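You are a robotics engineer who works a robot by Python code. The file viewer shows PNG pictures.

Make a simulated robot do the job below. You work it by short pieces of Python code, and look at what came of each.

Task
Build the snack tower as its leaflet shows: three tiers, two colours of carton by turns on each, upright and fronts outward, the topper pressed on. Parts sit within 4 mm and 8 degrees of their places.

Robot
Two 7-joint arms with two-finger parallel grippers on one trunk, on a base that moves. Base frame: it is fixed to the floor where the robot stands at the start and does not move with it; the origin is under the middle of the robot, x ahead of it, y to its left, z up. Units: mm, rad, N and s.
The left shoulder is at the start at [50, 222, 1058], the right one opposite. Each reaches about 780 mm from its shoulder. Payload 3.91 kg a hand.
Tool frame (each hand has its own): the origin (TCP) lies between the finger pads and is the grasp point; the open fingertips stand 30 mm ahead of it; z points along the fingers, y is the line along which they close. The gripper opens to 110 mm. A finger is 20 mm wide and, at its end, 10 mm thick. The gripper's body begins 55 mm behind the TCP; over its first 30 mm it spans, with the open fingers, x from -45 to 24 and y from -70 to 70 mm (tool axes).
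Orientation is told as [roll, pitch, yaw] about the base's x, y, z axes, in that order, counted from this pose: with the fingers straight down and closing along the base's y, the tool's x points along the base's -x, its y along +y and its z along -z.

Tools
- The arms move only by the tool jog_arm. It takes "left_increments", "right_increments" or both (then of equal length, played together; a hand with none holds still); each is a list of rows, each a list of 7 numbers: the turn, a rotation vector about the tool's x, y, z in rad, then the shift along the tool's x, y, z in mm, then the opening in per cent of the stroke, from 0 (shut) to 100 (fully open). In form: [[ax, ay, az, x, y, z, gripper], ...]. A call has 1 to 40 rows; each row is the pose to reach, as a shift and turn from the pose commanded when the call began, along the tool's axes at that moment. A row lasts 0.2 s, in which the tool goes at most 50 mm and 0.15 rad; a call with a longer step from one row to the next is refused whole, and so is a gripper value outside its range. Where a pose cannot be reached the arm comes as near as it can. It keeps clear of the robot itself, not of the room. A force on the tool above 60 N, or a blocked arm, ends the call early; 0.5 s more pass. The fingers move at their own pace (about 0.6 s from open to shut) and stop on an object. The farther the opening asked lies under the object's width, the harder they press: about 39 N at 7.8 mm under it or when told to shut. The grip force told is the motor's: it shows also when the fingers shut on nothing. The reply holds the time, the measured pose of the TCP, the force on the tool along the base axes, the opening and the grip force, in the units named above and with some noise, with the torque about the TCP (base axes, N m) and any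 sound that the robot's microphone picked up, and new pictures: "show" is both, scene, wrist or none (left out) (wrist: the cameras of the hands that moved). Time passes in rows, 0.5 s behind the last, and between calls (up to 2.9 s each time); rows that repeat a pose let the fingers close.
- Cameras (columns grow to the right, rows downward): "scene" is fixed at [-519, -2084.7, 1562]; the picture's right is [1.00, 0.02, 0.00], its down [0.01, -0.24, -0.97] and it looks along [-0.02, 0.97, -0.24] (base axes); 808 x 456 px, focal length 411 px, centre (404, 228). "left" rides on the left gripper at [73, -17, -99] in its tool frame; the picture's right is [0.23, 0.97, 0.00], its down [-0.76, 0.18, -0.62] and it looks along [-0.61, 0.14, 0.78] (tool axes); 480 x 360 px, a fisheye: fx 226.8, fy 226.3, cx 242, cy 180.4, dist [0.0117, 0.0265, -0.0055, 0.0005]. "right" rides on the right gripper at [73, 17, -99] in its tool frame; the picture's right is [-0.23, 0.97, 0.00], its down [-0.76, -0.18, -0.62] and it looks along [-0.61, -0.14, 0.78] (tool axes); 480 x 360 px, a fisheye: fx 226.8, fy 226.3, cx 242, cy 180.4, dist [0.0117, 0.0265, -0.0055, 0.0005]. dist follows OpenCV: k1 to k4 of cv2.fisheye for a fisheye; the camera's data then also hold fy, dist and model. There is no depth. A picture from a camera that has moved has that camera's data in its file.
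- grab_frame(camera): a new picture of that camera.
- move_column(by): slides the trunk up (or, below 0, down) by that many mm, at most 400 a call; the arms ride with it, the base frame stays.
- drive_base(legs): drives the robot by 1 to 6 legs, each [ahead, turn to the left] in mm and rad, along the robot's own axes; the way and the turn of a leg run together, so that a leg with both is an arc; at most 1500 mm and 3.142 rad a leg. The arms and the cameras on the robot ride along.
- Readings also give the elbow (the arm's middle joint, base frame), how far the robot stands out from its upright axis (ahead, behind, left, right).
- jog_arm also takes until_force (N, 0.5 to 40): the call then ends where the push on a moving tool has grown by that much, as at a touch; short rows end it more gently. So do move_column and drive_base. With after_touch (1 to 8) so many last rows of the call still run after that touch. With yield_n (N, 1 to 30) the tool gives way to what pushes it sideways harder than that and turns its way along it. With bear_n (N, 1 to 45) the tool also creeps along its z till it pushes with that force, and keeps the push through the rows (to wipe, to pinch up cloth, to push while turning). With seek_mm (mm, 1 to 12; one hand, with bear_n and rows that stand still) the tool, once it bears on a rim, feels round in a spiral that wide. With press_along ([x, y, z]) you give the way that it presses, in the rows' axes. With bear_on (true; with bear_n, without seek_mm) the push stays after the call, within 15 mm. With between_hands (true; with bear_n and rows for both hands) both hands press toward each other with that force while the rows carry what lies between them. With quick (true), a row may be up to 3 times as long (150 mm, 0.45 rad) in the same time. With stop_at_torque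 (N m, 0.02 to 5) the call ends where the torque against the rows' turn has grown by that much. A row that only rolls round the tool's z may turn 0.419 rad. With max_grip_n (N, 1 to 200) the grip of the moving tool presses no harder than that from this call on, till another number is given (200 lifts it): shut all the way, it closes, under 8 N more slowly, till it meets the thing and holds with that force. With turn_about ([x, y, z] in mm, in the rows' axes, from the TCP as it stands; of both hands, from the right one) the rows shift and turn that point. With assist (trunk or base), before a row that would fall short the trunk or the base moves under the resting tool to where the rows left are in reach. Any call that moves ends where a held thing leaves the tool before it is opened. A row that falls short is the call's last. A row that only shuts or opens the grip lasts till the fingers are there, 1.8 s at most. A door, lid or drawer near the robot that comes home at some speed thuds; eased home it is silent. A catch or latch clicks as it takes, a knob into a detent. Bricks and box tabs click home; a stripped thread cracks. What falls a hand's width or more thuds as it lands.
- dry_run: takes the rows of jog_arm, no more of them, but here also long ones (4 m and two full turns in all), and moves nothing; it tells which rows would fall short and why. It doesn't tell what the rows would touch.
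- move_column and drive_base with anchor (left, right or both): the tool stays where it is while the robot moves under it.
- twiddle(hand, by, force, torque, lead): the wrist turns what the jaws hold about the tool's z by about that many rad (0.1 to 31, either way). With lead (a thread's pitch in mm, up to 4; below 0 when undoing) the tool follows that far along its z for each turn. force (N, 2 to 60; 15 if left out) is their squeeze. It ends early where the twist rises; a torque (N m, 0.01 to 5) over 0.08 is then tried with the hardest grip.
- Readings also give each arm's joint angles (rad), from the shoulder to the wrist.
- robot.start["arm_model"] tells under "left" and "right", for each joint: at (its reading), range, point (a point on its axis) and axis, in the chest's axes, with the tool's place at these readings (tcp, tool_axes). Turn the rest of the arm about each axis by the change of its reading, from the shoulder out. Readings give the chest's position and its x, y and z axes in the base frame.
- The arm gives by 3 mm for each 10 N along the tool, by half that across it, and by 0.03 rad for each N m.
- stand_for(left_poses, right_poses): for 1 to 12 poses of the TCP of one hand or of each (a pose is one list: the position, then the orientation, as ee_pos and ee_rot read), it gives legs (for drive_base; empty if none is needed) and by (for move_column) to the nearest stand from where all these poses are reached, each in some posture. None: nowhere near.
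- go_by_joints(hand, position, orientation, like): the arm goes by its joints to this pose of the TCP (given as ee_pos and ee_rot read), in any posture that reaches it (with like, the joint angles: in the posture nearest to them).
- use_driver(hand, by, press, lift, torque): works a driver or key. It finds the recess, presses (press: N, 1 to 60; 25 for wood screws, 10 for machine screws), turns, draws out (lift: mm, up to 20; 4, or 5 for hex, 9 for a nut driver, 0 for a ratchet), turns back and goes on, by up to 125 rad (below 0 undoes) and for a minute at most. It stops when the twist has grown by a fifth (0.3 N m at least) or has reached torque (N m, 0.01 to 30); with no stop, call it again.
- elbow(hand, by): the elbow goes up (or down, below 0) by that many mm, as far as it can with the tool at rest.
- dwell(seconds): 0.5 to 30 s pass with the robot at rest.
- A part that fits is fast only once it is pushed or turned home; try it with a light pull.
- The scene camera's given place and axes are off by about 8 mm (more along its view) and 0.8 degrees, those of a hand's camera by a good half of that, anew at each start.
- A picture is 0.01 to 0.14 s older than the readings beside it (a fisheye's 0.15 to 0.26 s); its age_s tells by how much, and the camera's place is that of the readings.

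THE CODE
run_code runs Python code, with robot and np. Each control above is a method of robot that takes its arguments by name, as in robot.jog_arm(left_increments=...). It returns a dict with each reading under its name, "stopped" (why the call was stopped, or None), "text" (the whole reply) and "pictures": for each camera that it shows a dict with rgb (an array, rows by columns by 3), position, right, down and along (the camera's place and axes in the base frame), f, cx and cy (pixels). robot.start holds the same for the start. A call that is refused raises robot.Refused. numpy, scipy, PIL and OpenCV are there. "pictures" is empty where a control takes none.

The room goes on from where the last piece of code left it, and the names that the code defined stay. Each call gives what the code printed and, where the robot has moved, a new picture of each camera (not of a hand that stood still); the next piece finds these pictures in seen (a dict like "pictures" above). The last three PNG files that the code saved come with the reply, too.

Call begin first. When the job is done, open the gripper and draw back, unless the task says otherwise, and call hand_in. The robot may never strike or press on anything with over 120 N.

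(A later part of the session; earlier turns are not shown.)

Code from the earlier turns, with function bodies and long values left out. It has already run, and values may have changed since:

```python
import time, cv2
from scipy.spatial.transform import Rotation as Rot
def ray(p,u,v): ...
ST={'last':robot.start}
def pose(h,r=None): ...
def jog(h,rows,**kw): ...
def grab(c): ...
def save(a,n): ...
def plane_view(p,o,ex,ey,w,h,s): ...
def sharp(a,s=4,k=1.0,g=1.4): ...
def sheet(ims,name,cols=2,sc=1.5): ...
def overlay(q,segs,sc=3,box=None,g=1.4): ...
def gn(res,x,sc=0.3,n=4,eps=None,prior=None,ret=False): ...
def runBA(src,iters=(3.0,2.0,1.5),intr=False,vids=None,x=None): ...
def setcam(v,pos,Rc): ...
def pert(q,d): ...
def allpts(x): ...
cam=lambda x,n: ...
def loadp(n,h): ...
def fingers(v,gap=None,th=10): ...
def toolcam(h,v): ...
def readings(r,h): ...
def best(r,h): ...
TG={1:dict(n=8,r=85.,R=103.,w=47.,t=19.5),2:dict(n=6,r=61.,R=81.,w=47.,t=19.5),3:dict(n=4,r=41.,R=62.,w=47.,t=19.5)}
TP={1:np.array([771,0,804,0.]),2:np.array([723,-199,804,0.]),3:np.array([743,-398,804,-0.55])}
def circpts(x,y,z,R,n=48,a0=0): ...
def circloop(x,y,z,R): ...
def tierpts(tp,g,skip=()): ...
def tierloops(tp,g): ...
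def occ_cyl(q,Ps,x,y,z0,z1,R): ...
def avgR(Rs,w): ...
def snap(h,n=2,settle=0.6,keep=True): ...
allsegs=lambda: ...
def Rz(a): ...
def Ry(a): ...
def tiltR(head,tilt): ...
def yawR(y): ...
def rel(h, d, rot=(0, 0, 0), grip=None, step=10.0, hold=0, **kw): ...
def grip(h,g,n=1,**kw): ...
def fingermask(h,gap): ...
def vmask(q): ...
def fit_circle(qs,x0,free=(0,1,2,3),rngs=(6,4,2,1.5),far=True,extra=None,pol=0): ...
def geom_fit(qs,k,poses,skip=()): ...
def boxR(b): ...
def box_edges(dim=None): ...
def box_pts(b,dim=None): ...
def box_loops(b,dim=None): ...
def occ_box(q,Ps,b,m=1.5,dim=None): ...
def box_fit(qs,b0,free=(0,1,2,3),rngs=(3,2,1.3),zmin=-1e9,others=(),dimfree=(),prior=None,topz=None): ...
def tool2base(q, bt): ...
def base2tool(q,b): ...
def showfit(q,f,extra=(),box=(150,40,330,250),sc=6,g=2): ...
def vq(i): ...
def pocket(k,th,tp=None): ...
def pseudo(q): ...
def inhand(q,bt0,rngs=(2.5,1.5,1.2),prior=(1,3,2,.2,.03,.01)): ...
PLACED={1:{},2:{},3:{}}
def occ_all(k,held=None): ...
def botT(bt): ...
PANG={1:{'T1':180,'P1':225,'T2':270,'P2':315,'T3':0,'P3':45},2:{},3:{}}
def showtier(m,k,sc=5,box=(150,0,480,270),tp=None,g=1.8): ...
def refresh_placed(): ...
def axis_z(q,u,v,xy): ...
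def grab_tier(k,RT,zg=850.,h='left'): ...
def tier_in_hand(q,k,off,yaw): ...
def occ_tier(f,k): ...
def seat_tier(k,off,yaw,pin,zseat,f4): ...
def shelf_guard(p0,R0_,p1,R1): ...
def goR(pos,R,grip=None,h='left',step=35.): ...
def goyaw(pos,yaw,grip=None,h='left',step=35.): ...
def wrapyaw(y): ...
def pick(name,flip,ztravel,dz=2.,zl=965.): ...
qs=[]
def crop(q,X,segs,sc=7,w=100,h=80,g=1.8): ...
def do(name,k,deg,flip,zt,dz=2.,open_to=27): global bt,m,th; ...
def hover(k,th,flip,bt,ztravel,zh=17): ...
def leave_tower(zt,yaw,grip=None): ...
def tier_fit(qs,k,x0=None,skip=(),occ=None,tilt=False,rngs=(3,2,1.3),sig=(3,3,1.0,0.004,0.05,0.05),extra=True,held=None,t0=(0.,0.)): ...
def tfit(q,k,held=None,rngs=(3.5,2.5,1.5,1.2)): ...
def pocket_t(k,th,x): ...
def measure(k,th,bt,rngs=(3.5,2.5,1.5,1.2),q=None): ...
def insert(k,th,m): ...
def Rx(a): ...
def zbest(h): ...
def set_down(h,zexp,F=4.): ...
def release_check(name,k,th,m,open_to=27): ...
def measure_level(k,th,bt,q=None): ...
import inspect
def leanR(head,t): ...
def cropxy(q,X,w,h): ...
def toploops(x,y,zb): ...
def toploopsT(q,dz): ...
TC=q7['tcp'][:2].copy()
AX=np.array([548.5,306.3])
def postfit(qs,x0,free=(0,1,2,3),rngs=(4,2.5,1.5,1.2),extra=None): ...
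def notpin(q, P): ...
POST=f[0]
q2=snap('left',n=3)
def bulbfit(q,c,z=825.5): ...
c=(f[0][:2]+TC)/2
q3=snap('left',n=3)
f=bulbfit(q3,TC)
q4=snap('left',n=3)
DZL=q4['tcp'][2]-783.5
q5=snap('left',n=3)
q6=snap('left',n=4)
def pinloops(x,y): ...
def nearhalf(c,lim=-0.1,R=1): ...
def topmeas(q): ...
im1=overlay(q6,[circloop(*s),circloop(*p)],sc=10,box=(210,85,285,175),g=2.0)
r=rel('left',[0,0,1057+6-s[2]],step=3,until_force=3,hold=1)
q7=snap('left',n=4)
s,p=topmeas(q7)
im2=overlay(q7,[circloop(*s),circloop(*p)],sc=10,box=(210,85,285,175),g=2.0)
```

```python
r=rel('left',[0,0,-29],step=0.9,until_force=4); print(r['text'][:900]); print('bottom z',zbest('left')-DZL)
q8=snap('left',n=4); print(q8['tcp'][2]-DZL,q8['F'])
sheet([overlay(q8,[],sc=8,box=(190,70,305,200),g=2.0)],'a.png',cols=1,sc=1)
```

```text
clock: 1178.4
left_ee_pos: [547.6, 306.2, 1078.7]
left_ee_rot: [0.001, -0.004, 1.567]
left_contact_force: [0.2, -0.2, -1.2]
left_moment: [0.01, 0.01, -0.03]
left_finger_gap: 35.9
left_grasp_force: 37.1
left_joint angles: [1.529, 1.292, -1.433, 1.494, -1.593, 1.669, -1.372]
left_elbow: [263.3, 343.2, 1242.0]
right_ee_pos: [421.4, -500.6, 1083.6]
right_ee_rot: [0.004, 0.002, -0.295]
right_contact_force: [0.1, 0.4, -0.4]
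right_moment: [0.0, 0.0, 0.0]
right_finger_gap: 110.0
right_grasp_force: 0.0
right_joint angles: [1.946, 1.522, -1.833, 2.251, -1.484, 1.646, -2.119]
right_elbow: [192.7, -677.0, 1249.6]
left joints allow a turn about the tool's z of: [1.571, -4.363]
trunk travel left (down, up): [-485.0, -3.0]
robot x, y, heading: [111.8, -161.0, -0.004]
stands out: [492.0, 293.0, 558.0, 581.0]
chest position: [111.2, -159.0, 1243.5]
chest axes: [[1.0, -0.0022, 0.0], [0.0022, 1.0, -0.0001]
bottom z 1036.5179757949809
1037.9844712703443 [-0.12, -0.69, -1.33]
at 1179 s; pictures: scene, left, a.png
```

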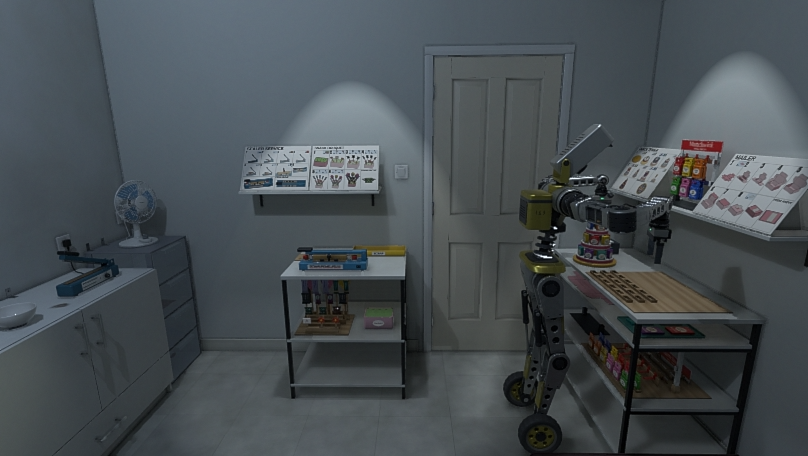

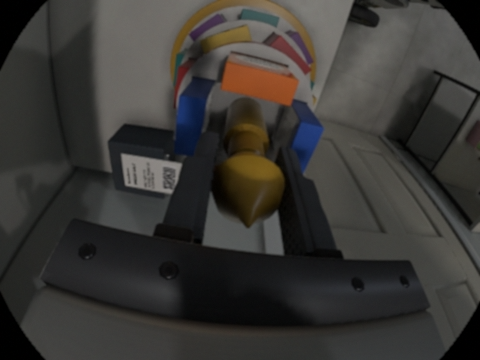

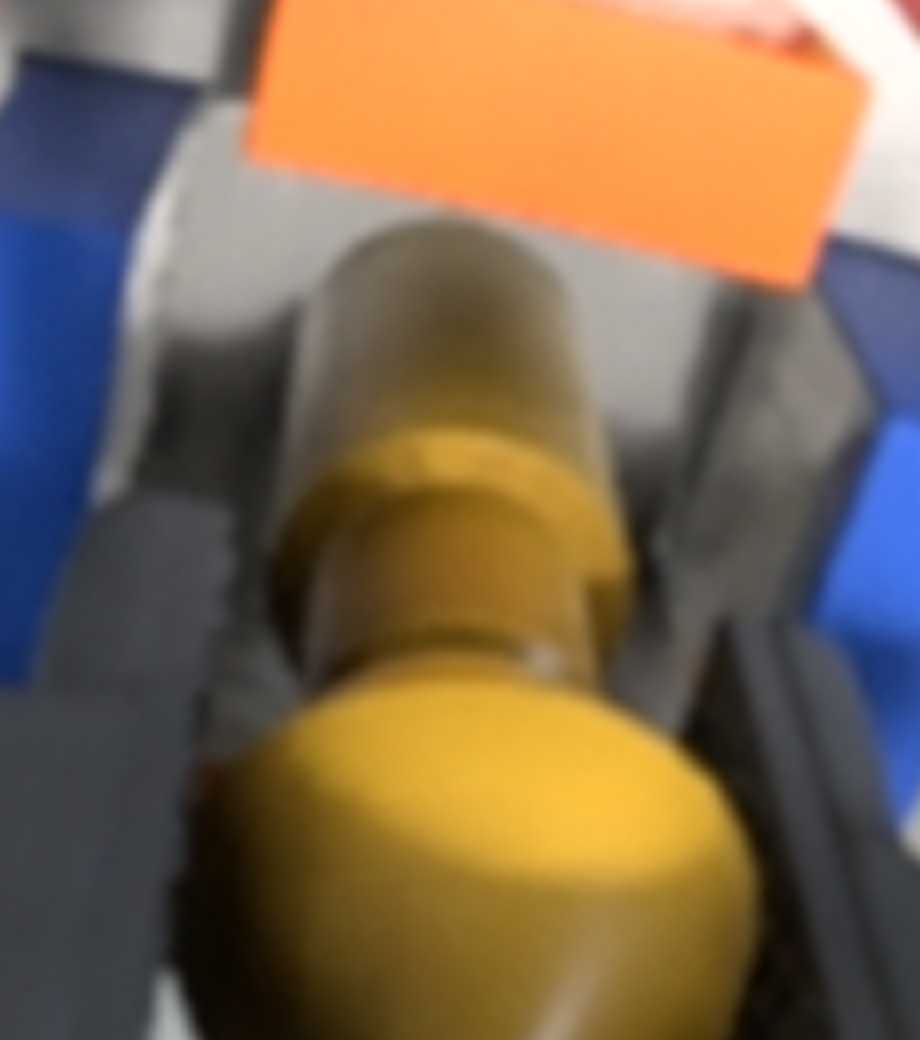

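```python
print(r['stopped']); print(r['text'][900:]); print([k for k in r.keys()])
for i in range(14):
    r=rel('left',[0,0,-0.8],step=0.8,hold=2); F=r.get('left_mean force')
    snd=[l for l in r['text'].split('\n') if 'sound' in l.lower() or 'click' in l.lower() or 'heard' in l.lower()]
    print(round(zbest('left')-DZL,2),F,r['left_moment'],r['left_finger_gap'],snd)
    if F[2]>18 or np.hypot(F[0],F[1])>3.5: break
q9=snap('left',n=4); print(q9['tcp'][2]-DZL,q9['F'])
sheet([overlay(q8,[],sc=8,box=(190,70,305,200),g=2.0),overlay(q9,[],sc=8,box=(190,70,305,200),g=2.0)],'a.png',cols=2,sc=1)
```

```text
stopped in row 33 (left hand): the force on the tool changed by as much as was asked; the commanded pose now lies on the row's line, as far along as the tool got
, [0.0, 0.0001, 1.0]]
heard: snap
stops so far: 1
stopped in row 33 (left hand): the force on the tool changed by as much as was asked; the commanded pose now lies on the row's line, as far along as the tool got
['stopped', 'text', 'clock', 'left_ee_pos', 'left_ee_rot', 'left_contact_force', 'left_moment', 'left_finger_gap', 'left_grasp_force', 'left_joint angles', 'left_elbow', 'right_ee_pos', 'right_ee_rot', 'right_contact_force', 'right_moment', 'right_finger_gap', 'right_grasp_force', 'right_joint angles', 'right_elbow', "left joints allow a turn about the tool's z of", 'trunk travel left (down, up)', 'robot x, y, heading', 'stands out', 'chest position', 'chest axes', 'heard', 'stops so far', 'stopped in row 33 (left hand)', 'pictures']
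1037.47 [0.29, -0.24, -1.63] [0.0, -0.01, 0.02] 35.9 []
1036.89 [0.25, -0.25, -1.37] [-0.09, 0.0, 0.01] 35.9 []
1037.24 [-0.1, 0.66, 0.25] [0.05, 0.01, 0.02] 35.9 []
1037.3 [-0.15, 0.68, 2.45] [0.03, 0.02, 0.0] 35.9 []
1037.3 [-0.18, 0.14, 2.09] [-0.01, 0.01, 0.02] 35.9 []
1037.37 [0.6, 0.92, 4.64] [0.0, 0.01, -0.01] 35.9 []
1037.0 [0.29, 0.27, 6.3] [0.07, 0.07, 0.01] 35.9 []
1037.05 [-0.17, 0.75, 7.47] [0.01, 0.08, 0.0] 35.9 []
1036.69 [-0.5, 0.56, 9.53] [0.03, 0.08, 0.02] 35.9 []
1036.79 [-0.53, 0.57, 11.2] [0.0, 0.11, -0.04] 35.9 []
1036.69 [-0.51, 1.26, 13.05] [0.05, 0.14, -0.01] 35.9 []
1036.64 [-0.22, 0.73, 13.26] [0.03, 0.17, 0.01] 35.9 []
1036.7 [-0.54, 0.67, 15.36] [0.0, 0.16, 0.06] 35.9 []
1036.78 [-1.05, 1.18, 16.87] [0.08, 0.18, -0.02] 35.9 []
1036.7911679672707 [-0.96, 1.2, 16.8]
at 1191 s; pictures: scene, a.png
```

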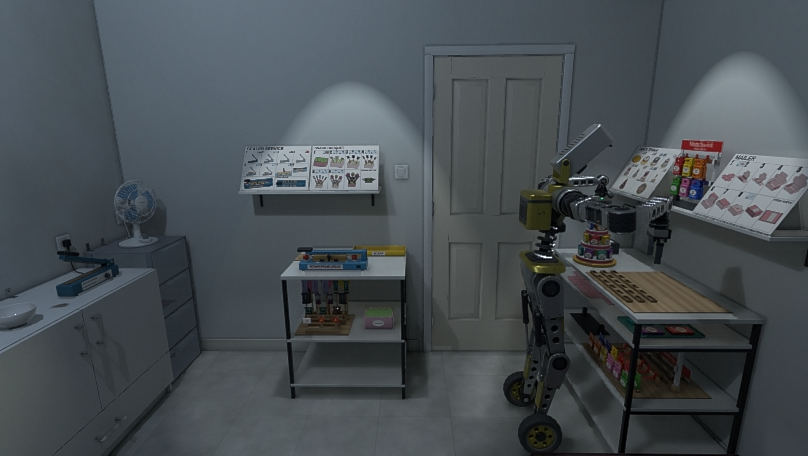

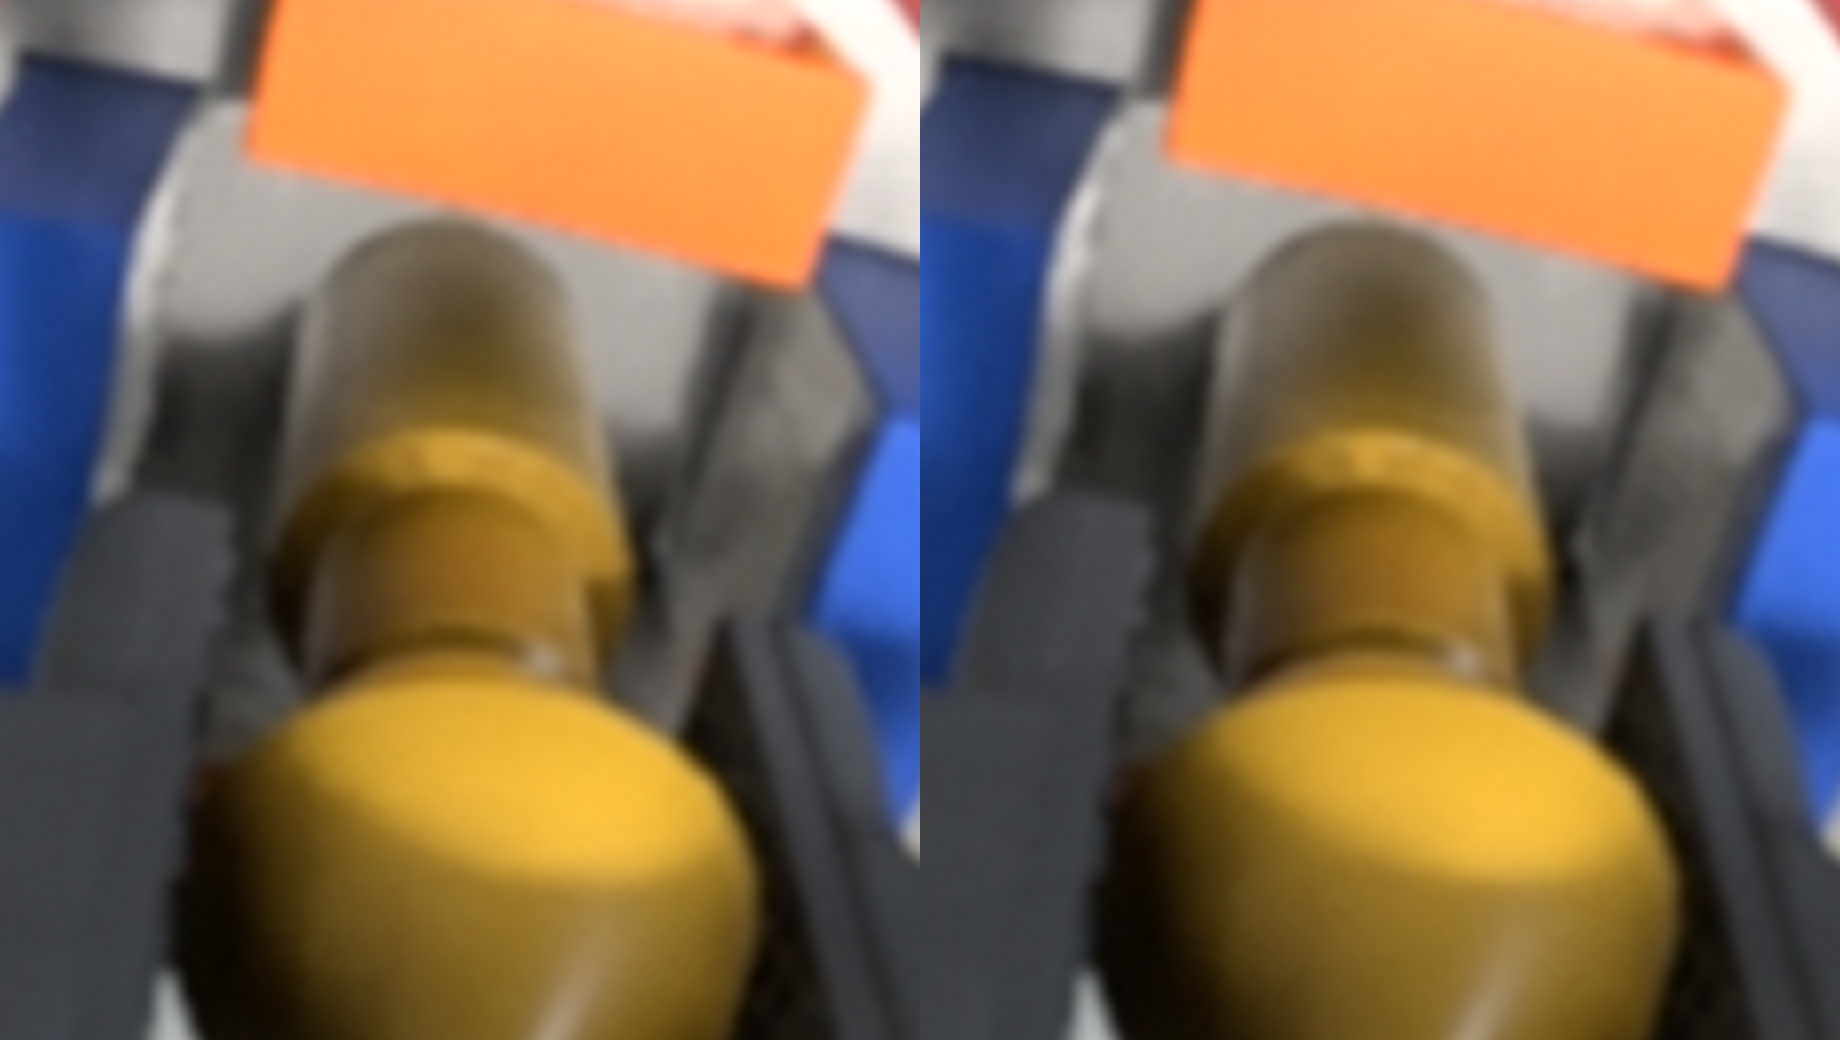

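```python
for i in range(10):
    r=rel('left',[0,0,1.6 if i<3 else 0.8],step=0.8,hold=2); F=r.get('left_mean force'); print(round(zbest('left')-DZL,2),F,r.get('heard'))
    if F[2]<2.5: break
r=jog('left',[[0,0,0,0,0,0,g] for g in (27,30,33,36,40,46,52,58)]); print(r['left_finger_gap'],r['left_contact_force'],r.get('heard'))
r=rel('left',[0,0,75],step=8,until_force=6); print(r['stopped'],r.get('heard'))
q10=snap('left',n=3); print(q10['tcp'])
goR([548,190,1150],yawR(np.pi/2),grip=100)
goR([548,175,1085],leanR(np.pi/2,0.5))
q11=snap('left',n=4)
def sideview(q,c,z0,z1,w=70,s=9):
    d=c[:2]-q['position'][:2]; d/=np.linalg.norm(d); ex=np.array([d[1],-d[0],0])
    im=plane_view(q,[c[0],c[1],(z0+z1)/2],ex,[0,0,-1],w,z1-z0,s); im=np.clip(sharp(im,s=s*.7,k=.8,g=1.7),0,255).astype(np.uint8).copy()
    for z in range(int(z0//10*10),z1,10 if s>4 else 20):
        y=int((z1-z)*s); cv2.line(im,(0,y),(25,y),(0,255,0),1); cv2.putText(im,str(z),(28,y+4),0,.5,(0,255,0),1)
    return im
save(sideview(q11,POST,1000,1120,w=110),'a.png')
save(overlay(q11,[],sc=3,g=1.6)[::-1,::-1],'b.png')
```

```text
1036.4 [-0.19, 0.65, 12.81] None
1036.73 [-0.3, 1.19, 11.27] None
1036.67 [-0.06, 0.4, 9.28] None
1036.61 [-0.32, 0.56, 7.35] None
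1036.19 [0.02, -0.13, 5.27] None
1036.15 [0.13, 0.15, 3.77] None
1036.13 [0.38, 0.64, 2.17] None
63.9 [1.4, 0.4, 1.2] None
None None
[ 549.31  306.03 1152.33]
at 1206 s; pictures: scene, left, a.png, b.png
```

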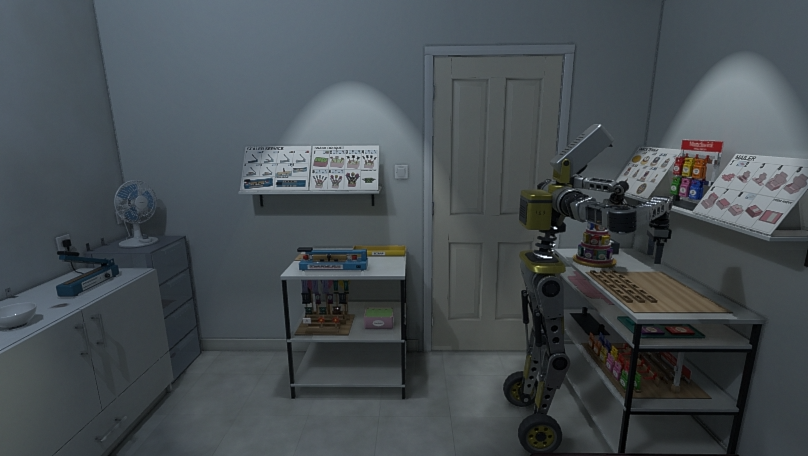

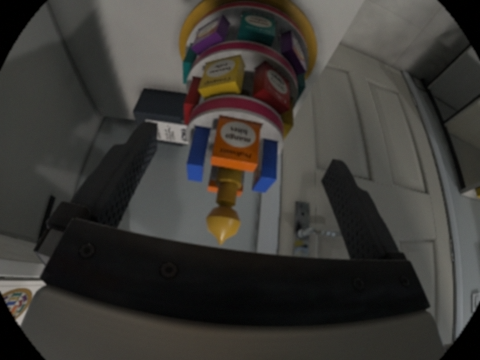

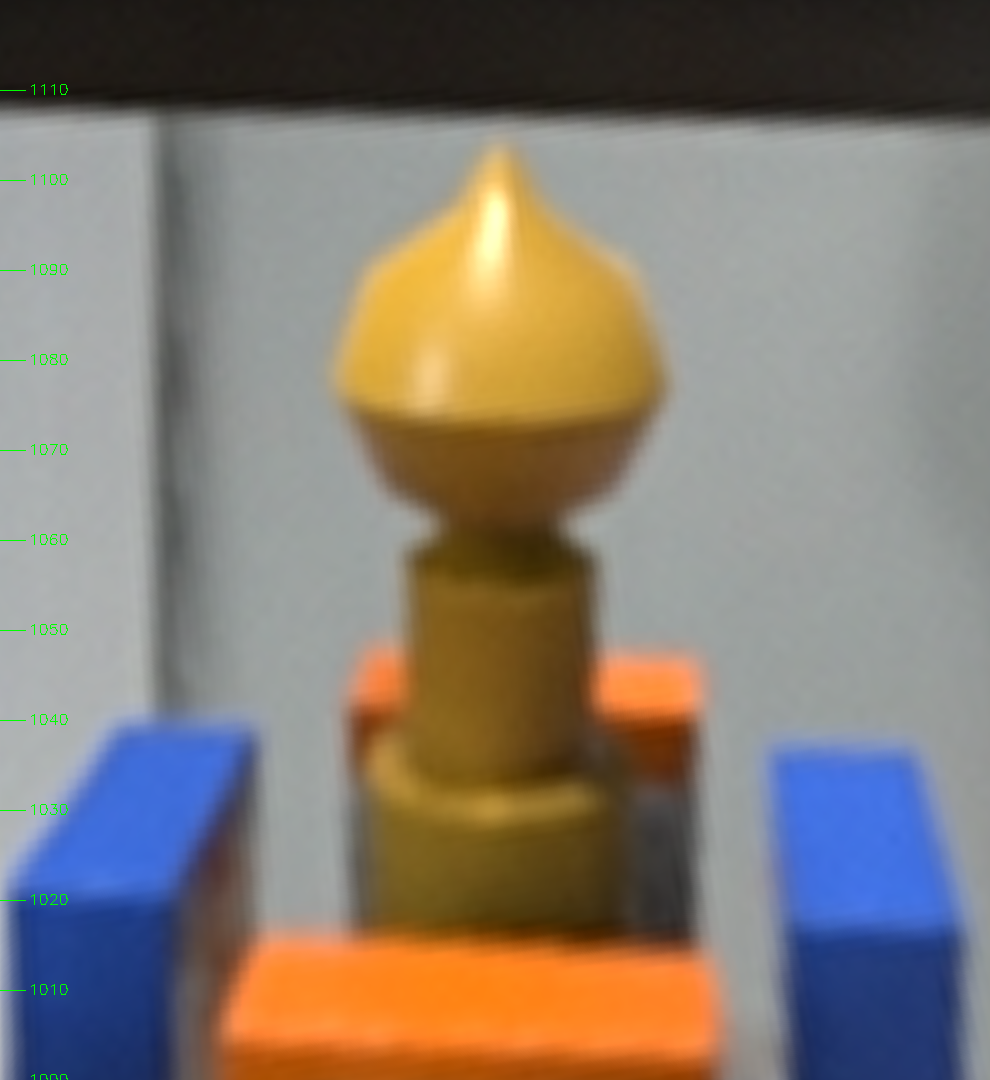

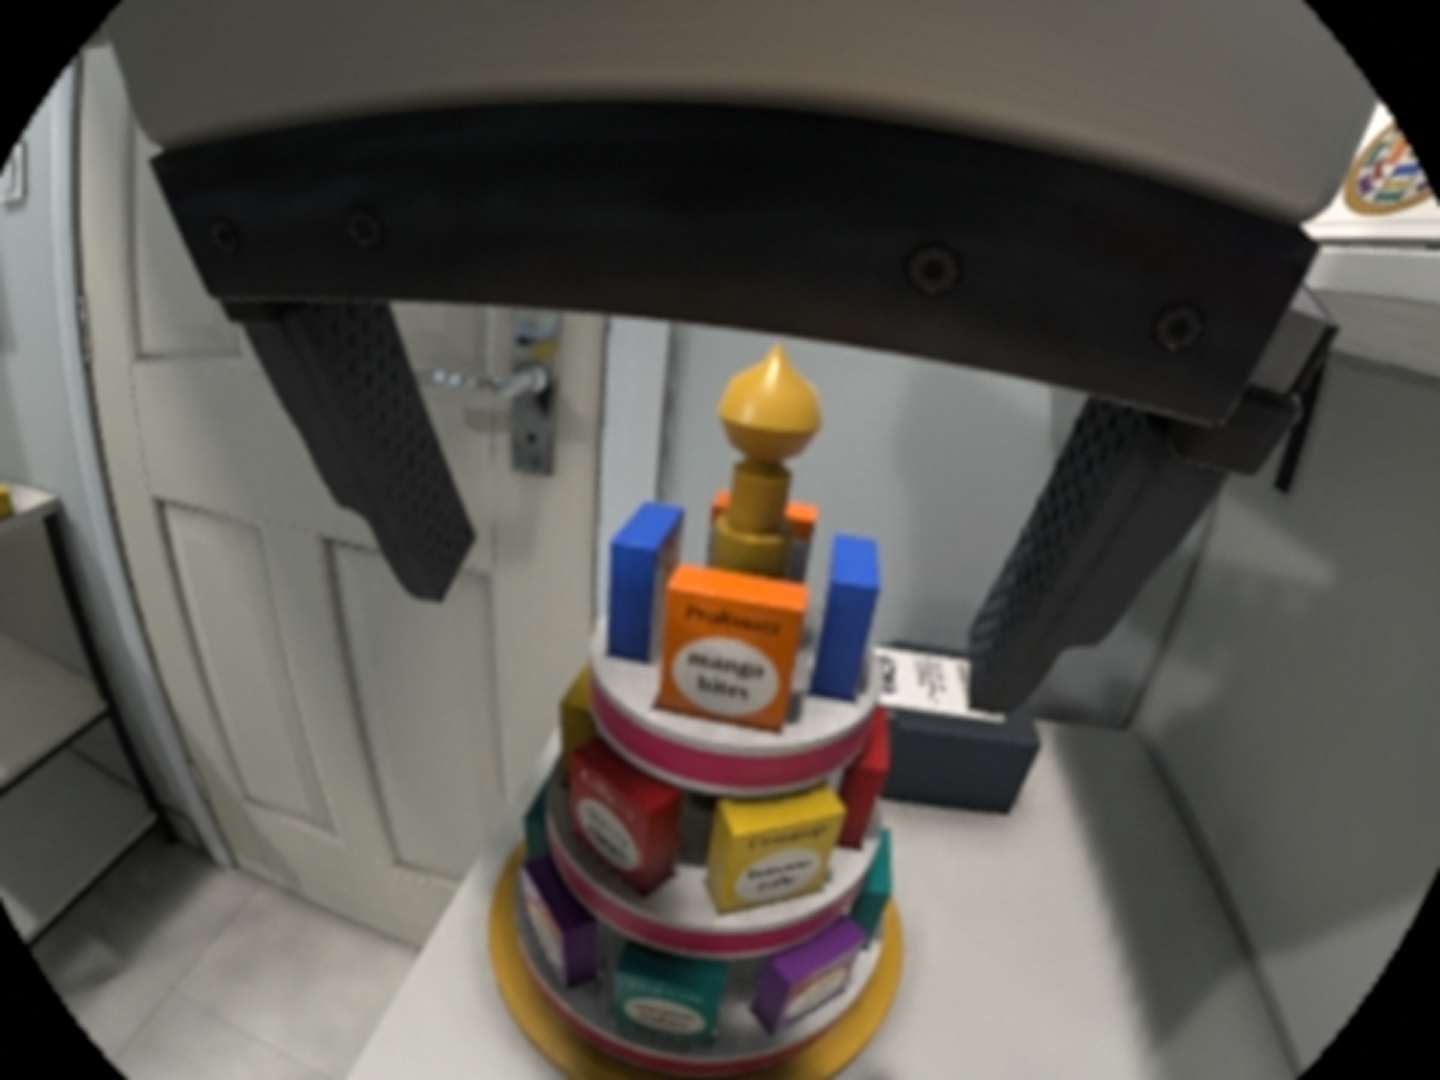

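```python
FV=[q11]
goR([548,190,1165],yawR(np.pi/2),grip=100)
goyaw([560,230,1170],np.pi)
goyaw([592,306,1165],np.pi)
q=snap('left',n=4); FV.append(q)
goyaw([560,360,1170],4.0)
goyaw([575,385,1160],4.0)
q=snap('left',n=4); FV.append(q)
goyaw([520,400,1165],4.9)
goR([505,410,1130],leanR(4.9,0.2))
q=snap('left',n=4); FV.append(q)
for q in FV: print(q['position'])
sheet([overlay(q,[],sc=4,box=(130,0,370,240),g=1.7)[::-1,::-1] for q in FV],'a.png',sc=1)
```

```text
[ 568.25   71.65 1129.93]
[ 661.25  324.81 1250.62]
[ 607.15  451.05 1245.02]
[ 470.19  490.09 1200.02]
at 1219 s; pictures: scene, left, a.png
```

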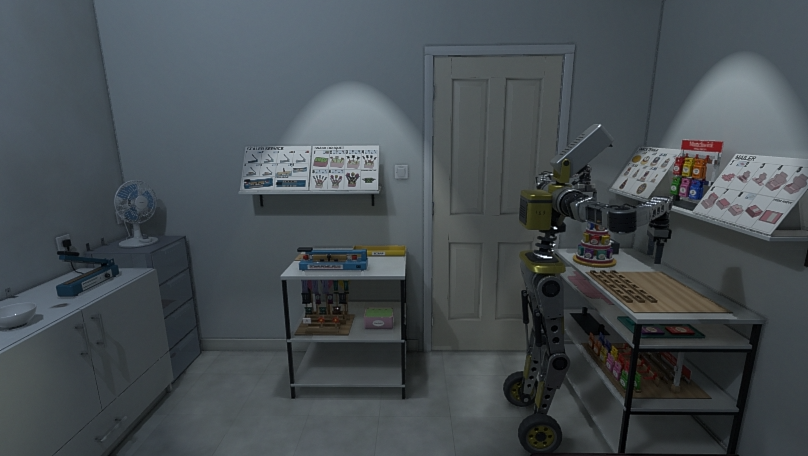

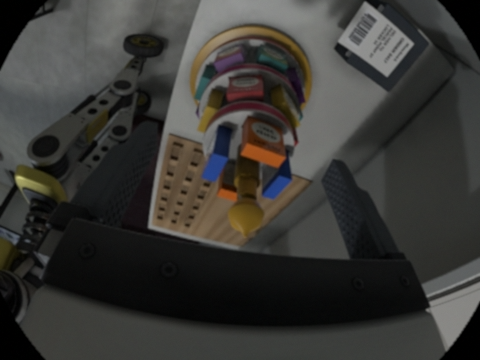

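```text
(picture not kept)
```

```python
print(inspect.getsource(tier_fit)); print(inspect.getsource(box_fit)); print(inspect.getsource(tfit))
print(TP,TG,PANG)
fb=fit_circle(FV,[548.5,306.5,794,119],free=(0,1,3),rngs=(4,2.5,1.5),far=False,extra=lambda q,P:np.sum((q['position'][:2]-AX)*(P[:,:2]-AX),1)>0); print(fb)
goR([520,400,1170],yawR(4.9))
goyaw([540,200,1175],np.pi)
goyaw([480,100,1100],np.pi)
goR([480,100,1000],tiltR(0.45,1.2))
q=snap('left',n=3); print(q['position'])
goR([480,100,1020],tiltR(0.45,1.75))
qs=snap('left',n=3); print(qs['position'])
tw=[np.array([[783.4,276.5,780],[783.4,276.5,1105]]),np.array([[548.5,306.5,1105],[783.4,276.5,1105]]),circloop(783.4,276.5,794,119)]
sheet([overlay(q,tw,sc=2,g=1.7),overlay(qs,tw,sc=2,g=1.7)],'a.png',cols=2,sc=1)
```

```text
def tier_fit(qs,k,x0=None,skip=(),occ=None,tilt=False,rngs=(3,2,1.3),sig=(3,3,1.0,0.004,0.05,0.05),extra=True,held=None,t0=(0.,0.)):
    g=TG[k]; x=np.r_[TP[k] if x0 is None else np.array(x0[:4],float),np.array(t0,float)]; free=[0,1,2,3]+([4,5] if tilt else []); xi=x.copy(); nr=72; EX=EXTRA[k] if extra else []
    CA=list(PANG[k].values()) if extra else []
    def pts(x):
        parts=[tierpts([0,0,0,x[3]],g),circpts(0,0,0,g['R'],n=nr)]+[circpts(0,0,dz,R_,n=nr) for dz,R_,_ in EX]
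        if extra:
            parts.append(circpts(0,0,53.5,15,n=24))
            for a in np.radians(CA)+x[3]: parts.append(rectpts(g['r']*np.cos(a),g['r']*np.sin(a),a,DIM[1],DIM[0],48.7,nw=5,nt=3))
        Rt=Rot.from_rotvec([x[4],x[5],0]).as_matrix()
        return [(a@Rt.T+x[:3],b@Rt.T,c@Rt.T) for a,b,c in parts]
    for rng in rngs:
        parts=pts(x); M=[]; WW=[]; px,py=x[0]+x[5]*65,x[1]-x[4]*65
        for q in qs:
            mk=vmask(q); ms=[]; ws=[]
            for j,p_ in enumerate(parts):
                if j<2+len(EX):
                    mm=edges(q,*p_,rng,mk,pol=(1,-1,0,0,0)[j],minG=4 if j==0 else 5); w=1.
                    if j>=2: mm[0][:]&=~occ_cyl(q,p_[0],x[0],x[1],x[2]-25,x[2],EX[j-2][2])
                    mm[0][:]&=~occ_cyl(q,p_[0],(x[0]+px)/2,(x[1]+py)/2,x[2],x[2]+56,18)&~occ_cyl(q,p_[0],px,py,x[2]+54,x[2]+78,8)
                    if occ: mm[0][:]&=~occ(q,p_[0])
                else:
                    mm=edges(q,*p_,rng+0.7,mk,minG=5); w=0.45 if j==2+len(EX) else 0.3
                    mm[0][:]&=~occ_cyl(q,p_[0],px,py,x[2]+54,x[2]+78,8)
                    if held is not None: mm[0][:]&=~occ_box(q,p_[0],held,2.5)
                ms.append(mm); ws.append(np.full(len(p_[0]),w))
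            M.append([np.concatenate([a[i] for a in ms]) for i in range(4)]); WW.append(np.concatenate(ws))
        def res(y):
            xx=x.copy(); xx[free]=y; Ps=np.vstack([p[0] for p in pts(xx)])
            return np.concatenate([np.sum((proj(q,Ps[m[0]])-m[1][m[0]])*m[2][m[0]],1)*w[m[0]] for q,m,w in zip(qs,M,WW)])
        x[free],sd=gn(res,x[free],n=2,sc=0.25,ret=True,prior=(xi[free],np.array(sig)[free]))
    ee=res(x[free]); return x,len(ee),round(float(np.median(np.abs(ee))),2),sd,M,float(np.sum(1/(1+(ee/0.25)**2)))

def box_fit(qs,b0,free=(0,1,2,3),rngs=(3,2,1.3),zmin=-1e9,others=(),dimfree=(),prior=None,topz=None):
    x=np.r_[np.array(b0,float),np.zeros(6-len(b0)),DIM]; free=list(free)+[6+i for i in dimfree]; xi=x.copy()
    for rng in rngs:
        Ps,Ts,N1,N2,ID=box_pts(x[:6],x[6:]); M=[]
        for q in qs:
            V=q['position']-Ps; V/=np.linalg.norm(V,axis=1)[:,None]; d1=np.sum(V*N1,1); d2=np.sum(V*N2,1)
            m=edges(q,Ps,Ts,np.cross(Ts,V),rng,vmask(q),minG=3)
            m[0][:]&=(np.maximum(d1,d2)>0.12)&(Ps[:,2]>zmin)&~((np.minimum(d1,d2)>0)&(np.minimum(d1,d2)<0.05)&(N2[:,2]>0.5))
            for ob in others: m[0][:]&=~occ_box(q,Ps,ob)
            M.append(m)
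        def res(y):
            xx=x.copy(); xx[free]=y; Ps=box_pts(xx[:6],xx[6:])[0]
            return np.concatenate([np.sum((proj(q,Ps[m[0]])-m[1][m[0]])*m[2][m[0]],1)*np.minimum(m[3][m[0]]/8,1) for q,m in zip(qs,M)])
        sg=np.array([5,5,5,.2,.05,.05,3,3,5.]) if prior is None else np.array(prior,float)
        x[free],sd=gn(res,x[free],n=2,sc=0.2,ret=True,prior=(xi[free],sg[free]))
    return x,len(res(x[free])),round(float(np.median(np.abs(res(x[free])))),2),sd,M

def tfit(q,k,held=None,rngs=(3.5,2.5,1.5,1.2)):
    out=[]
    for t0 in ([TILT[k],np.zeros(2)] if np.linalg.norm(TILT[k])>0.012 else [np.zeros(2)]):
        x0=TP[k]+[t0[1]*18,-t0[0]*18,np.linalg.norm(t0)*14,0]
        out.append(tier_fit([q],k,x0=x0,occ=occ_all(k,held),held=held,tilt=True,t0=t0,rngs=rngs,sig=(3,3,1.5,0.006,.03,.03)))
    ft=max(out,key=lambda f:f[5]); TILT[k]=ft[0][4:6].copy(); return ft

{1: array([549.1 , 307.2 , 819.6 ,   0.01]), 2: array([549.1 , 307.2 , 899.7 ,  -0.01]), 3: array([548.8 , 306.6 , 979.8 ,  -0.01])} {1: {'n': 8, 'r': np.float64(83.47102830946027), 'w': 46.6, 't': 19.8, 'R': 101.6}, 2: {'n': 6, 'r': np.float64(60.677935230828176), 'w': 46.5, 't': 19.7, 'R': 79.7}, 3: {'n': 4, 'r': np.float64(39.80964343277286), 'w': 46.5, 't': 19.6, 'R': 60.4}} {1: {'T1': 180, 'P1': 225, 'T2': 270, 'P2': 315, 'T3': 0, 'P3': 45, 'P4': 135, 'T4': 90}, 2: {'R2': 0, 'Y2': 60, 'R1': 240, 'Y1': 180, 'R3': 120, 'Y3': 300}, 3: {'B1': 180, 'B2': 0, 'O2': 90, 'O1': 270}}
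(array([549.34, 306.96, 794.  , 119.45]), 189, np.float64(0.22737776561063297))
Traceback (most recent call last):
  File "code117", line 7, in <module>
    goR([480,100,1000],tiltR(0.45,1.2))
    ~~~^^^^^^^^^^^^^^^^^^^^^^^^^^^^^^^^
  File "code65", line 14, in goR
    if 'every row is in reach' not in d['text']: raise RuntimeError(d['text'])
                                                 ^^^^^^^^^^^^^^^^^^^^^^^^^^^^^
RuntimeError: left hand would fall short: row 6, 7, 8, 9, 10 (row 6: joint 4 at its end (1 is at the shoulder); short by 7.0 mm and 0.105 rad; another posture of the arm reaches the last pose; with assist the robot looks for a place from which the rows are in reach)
at 1224 s; pictures: scene, left
```

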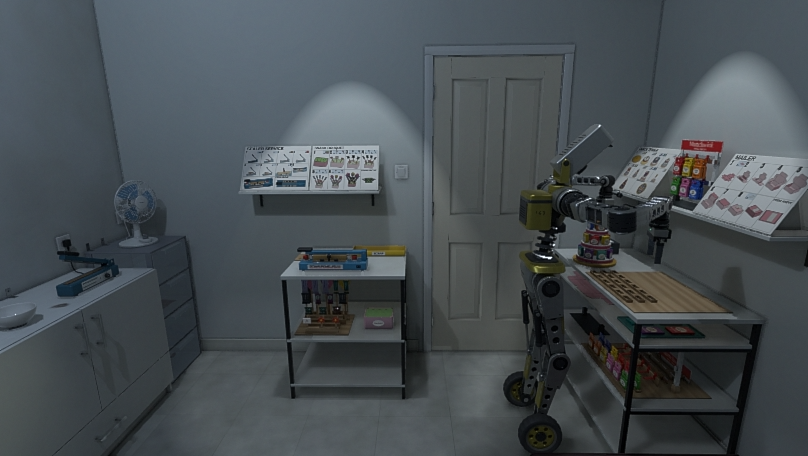

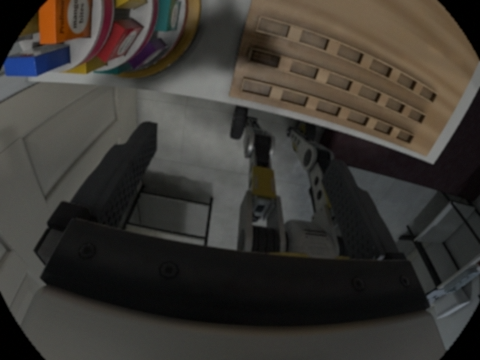

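```python
goyaw([540,20,1040],0.9)
goR([600,50,960],leanR(0.9,1.0))
qs=snap('left',n=3); print(qs['position'])
tw=[np.array([[783.4,276.5,780],[783.4,276.5,1105]]),np.array([[548.5,306.5,1105],[783.4,276.5,1105]]),circloop(783.4,276.5,794,119)]
save(overlay(qs,tw,sc=3,g=1.7)[::-1,::-1],'a.png')
def allboxes(c):
    out={}
    for k in (1,2,3):
        for n_,a in PANG[k].items():
            a=np.radians(a)+TP[k][3]; out[n_]=(k,a,np.array([c[0]+TG[k]['r']*np.cos(a),c[1]+TG[k]['r']*np.sin(a),TP[k][2]+48.7,a]))
    return out
print(PLACED[1]['T1'],PLACED[3]['O1'])
```

```text
[547.2  -48.25 943.95]
[465.63 306.78 868.6    3.15   0.     0.  ] [ 548.34  266.79 1028.8     4.7     0.      0.  ]
at 1231 s; pictures: scene, left, a.png
```

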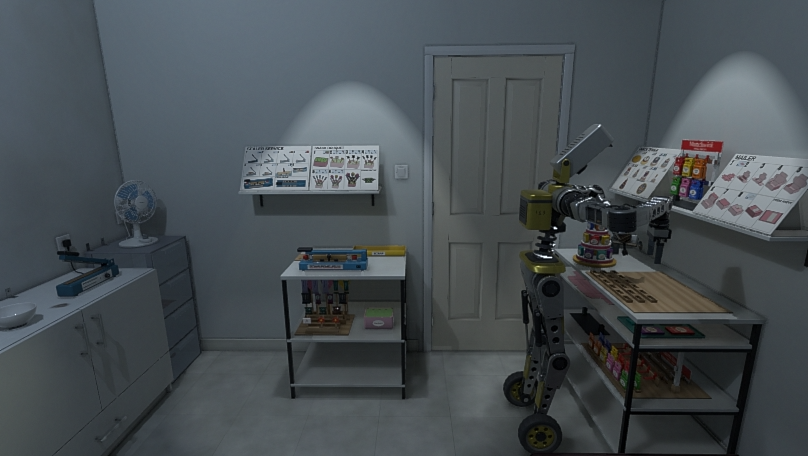

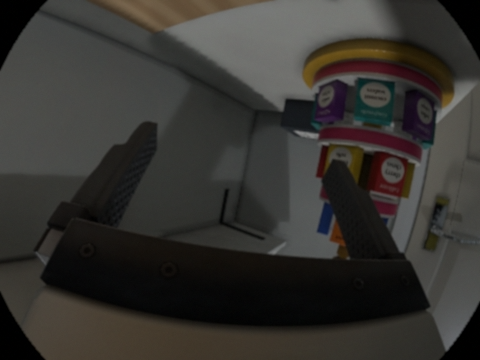

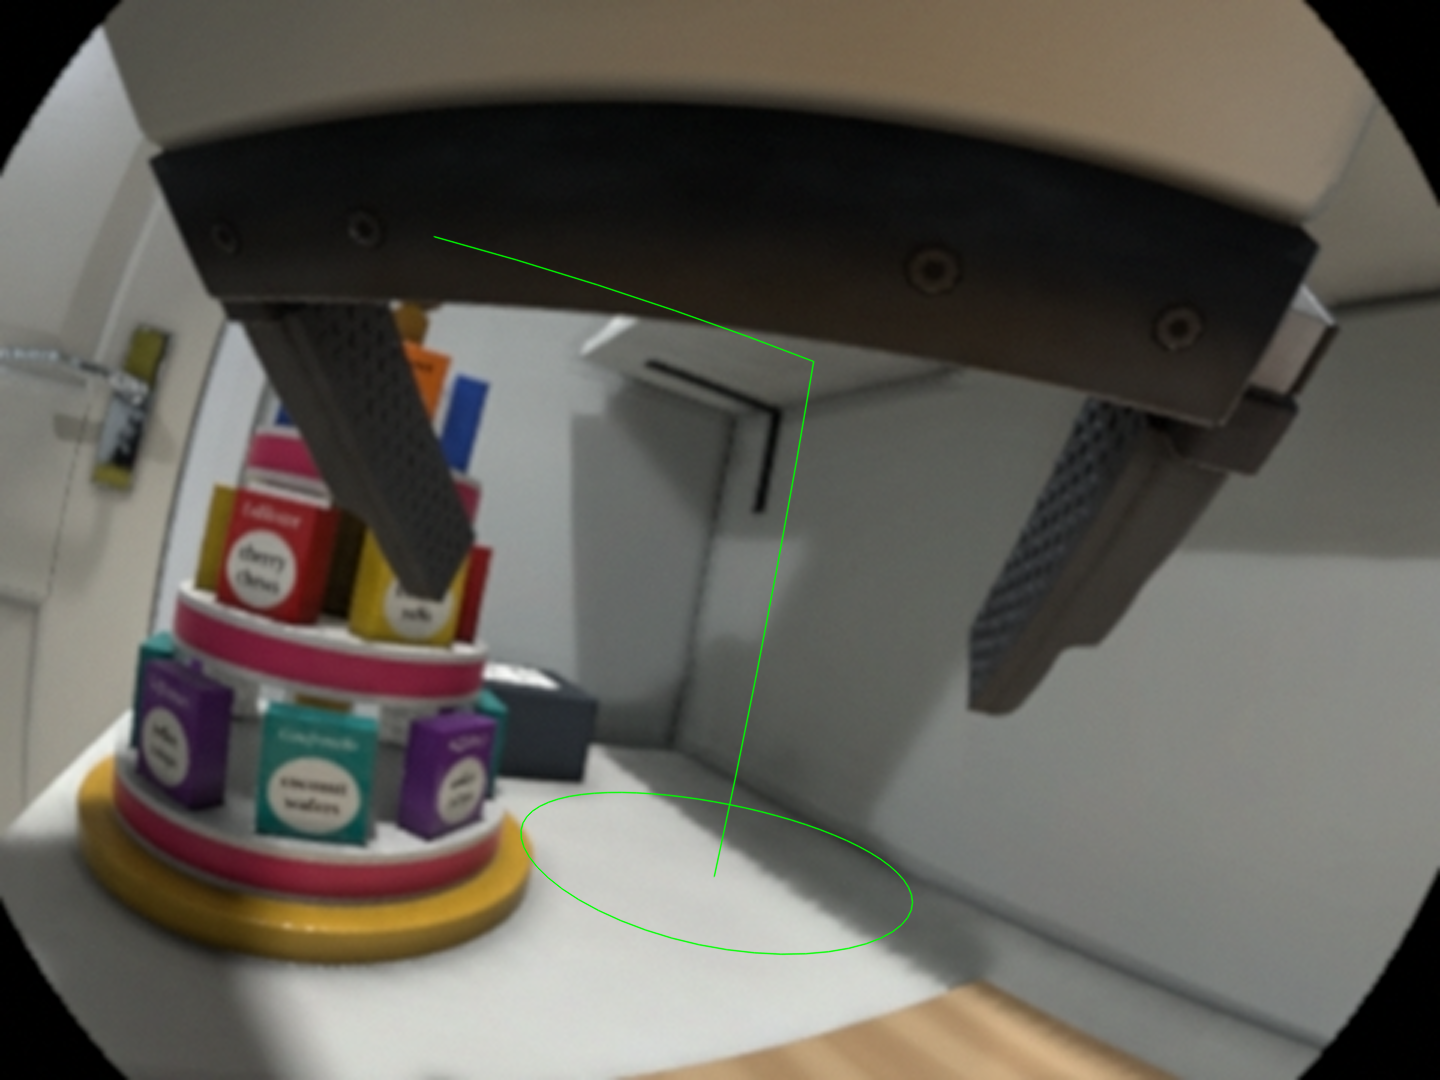

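```python
o,d=ray(qs,(1440-582)/3-.5,(1080-353)/3-.5); print('shelf corner at x=718',o+d*(718-o[0])/d[0])
GOAL=np.array([783.4,276.5]); C0=np.array([549.3,307.0]); u=(GOAL-C0)/np.linalg.norm(GOAL-C0); hd=np.arctan2(u[1],u[0]); print(hd,np.linalg.norm(GOAL-C0))
goR([560,20,1000],yawR(0.9))
goyaw([480,40,980],np.pi)
RP=tiltR(hd,0.8)
p0,Rs=pose('left')
way=[([440,90,880],RP),([392,200,860],RP),(np.r_[C0-155*u,850],RP),(np.r_[C0-155*u,813],RP),(np.r_[GOAL-129*u,813],RP)]
rows=[list(Rot.from_matrix(Rs.T@R_).as_rotvec())+list(Rs.T@(np.array(p_,float)-p0))+[100] for p_,R_ in way]
print(robot.dry_run(left_increments=[[float(x) for x in q] for q in rows])['text'])
```

```text
shelf corner at x=718 [ 718.    555.88 1154.67]
-0.12955643978305187 236.07850389224348
left hand would fall short: row 1, 2, 3 (row 1: joint 5 at its end (1 is at the shoulder); short by 34.0 mm and 0.244 rad; another posture of the arm reaches the last pose; with assist the robot looks for a place from which the rows are in reach)
at 1238 s; pictures: scene, left
```

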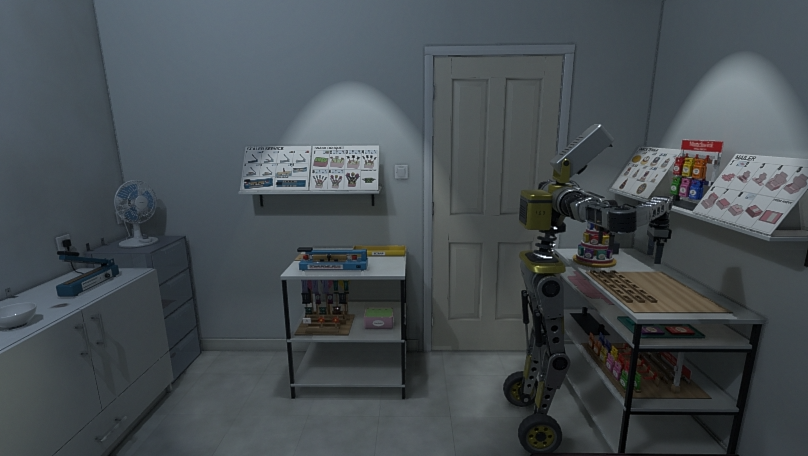

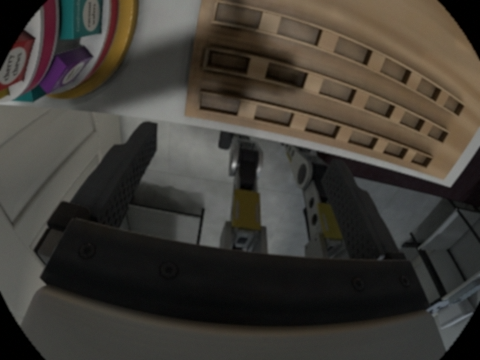

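```python
def drypath(way,h='left',g=100):
    p0,Rs=pose(h)
    rows=[list(Rot.from_matrix(Rs.T@R_).as_rotvec())+list(Rs.T@(np.array(p_,float)-p0))+[g] for p_,R_ in way]
    return robot.dry_run(**{h+'_increments':[[float(x) for x in q] for q in rows]})['text']
for j in robot.start['arm_model']['left'].get('joints',[]) if isinstance(robot.start['arm_model']['left'],dict) else []: print(j['range'])
print(ST['last']['left_joint angles'],ST['last']['left_elbow'],ST['last']['stands out'])
for t in (0.55,0.65,0.75):
    RP=tiltR(hd,t)
    print('top',t,drypath([([400,100,930],yawR(np.pi)),([320,300,900],yawR(np.pi+hd)),(np.r_[C0-165*u,850],RP),(np.r_[C0-155*u,814],RP),(np.r_[GOAL-129*u,814],RP)]))
for t in (0.4,0.5,0.6):
  for y in (hd,0.1):
    RP=leanR(y,t)
    print('under',t,round(y,2),drypath([([420,100,930],yawR(1.5)),([390,150,900],yawR(0.3)),([380,300,880],leanR(0.2,t)),(np.r_[C0-165*u,850],RP),(np.r_[C0-155*u,814],RP),(np.r_[GOAL-129*u,814],RP)]))
```

```text
[1.47, 0.953, -1.717, 2.093, -1.737, 1.401, 1.159] [349.5, 291.6, 1220.6] [470.0, 293.0, 515.0, 581.0]
top 0.55 left hand would fall short: row 4, 5 (row 4: joint 3 at its end (1 is at the shoulder); short by 9.0 mm and 0.0 rad; another posture of the arm reaches the last pose; with assist the robot looks for a place from which the rows are in reach)
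top 0.65 left hand would fall short: row 4, 5 (row 4: joint 3 at its end (1 is at the shoulder); short by 30.0 mm and 0.0 rad; another posture of the arm reaches the last pose; with assist the robot looks for a place from which the rows are in reach)
top 0.75 every row is in reach
under 0.4 -0.13 left hand would fall short: row 4, 5, 6 (row 4: joint 3, 7 at its end (1 is at the shoulder); short by 1.0 mm and 0.07 rad; another posture of the arm reaches the last pose; with assist the robot looks for a place from which the rows are in reach)
under 0.4 0.1 every row is in reach
under 0.5 -0.13 left hand would fall short: row 6 (row 6: joint 1 at its end (1 is at the shoulder); short by 236.0 mm and 0.0 rad; another posture of the arm reaches the last pose; with assist the robot looks for a place from which the rows are in reach)
under 0.5 0.1 left hand would fall short: row 5 (row 5: joint 3, 5 at its end (1 is at the shoulder); short by 6.0 mm and 0.0 rad; another posture of the arm reaches the last pose; with assist the robot looks for a place from which the rows are in reach)
under 0.6 -0.13 every row is in reach
under 0.6 0.1 left hand would fall short: row 5, 6 (row 5: joint 3, 5 at its end (1 is at the shoulder); short by 33.0 mm and 0.0 rad; another posture of the arm reaches the last pose; with assist the robot looks for a place from which the rows are in reach)
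at 1238 s; pictures: scene
```

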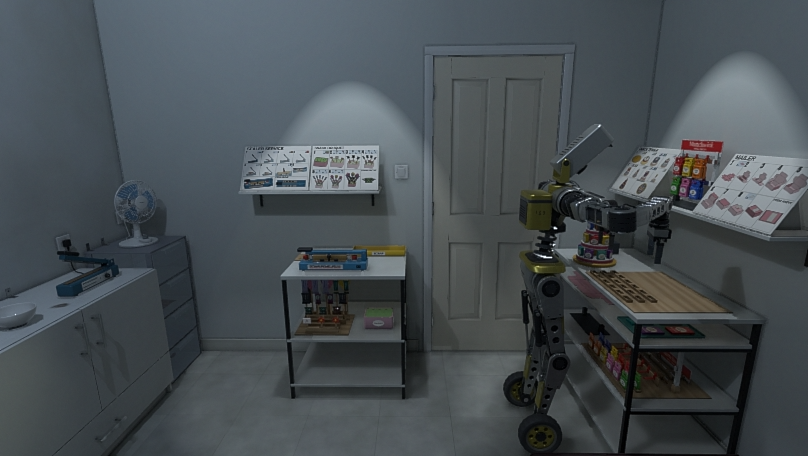

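```python
YP=np.pi/2+hd
print(drypath([([400,60,940],yawR(YP)),([345,200,900],yawR(YP)),(np.r_[C0-210*u,880],yawR(YP)),(np.r_[C0-210*u,815],yawR(YP)),(np.r_[GOAL-180*u,815],yawR(YP))]))
goyaw([400,60,940],YP,grip=100)
goyaw([340,190,900],YP)
goyaw([*(C0-215*u),880],YP,step=25)
r=rel('left',[0,0,-50],step=5,until_force=6); print(r['stopped'])
q=snap('left',n=4); print(q['tcp'],q['R'].T,ST['last']['left_joint angles'])
def fingerloops(q,s=-1):
    pts=np.array([[10,55,30],[-10,55,30],[-10,65,30],[10,65,30],[10,55,30]])*[1,s,1]
    return [q['tcp']+pts@q['R'].T]
save(overlay(q,fingerloops(q)+fingerloops(q,1)+[circloop(*C0,794,119.4),circloop(*C0,780,119.4),circloop(*C0,819.6,101.6)],sc=3,g=1.7),'a.png')
```

```text
every row is in reach
None
[334.86 333.93 831.59] [[-0.13 -0.99 -0.  ]
 [-0.99  0.13  0.  ]
 [-0.    0.   -1.  ]] [1.265, 1.688, -2.11, 1.831, -1.806, 0.756, -1.464]
at 1248 s; pictures: scene, left, a.png
```

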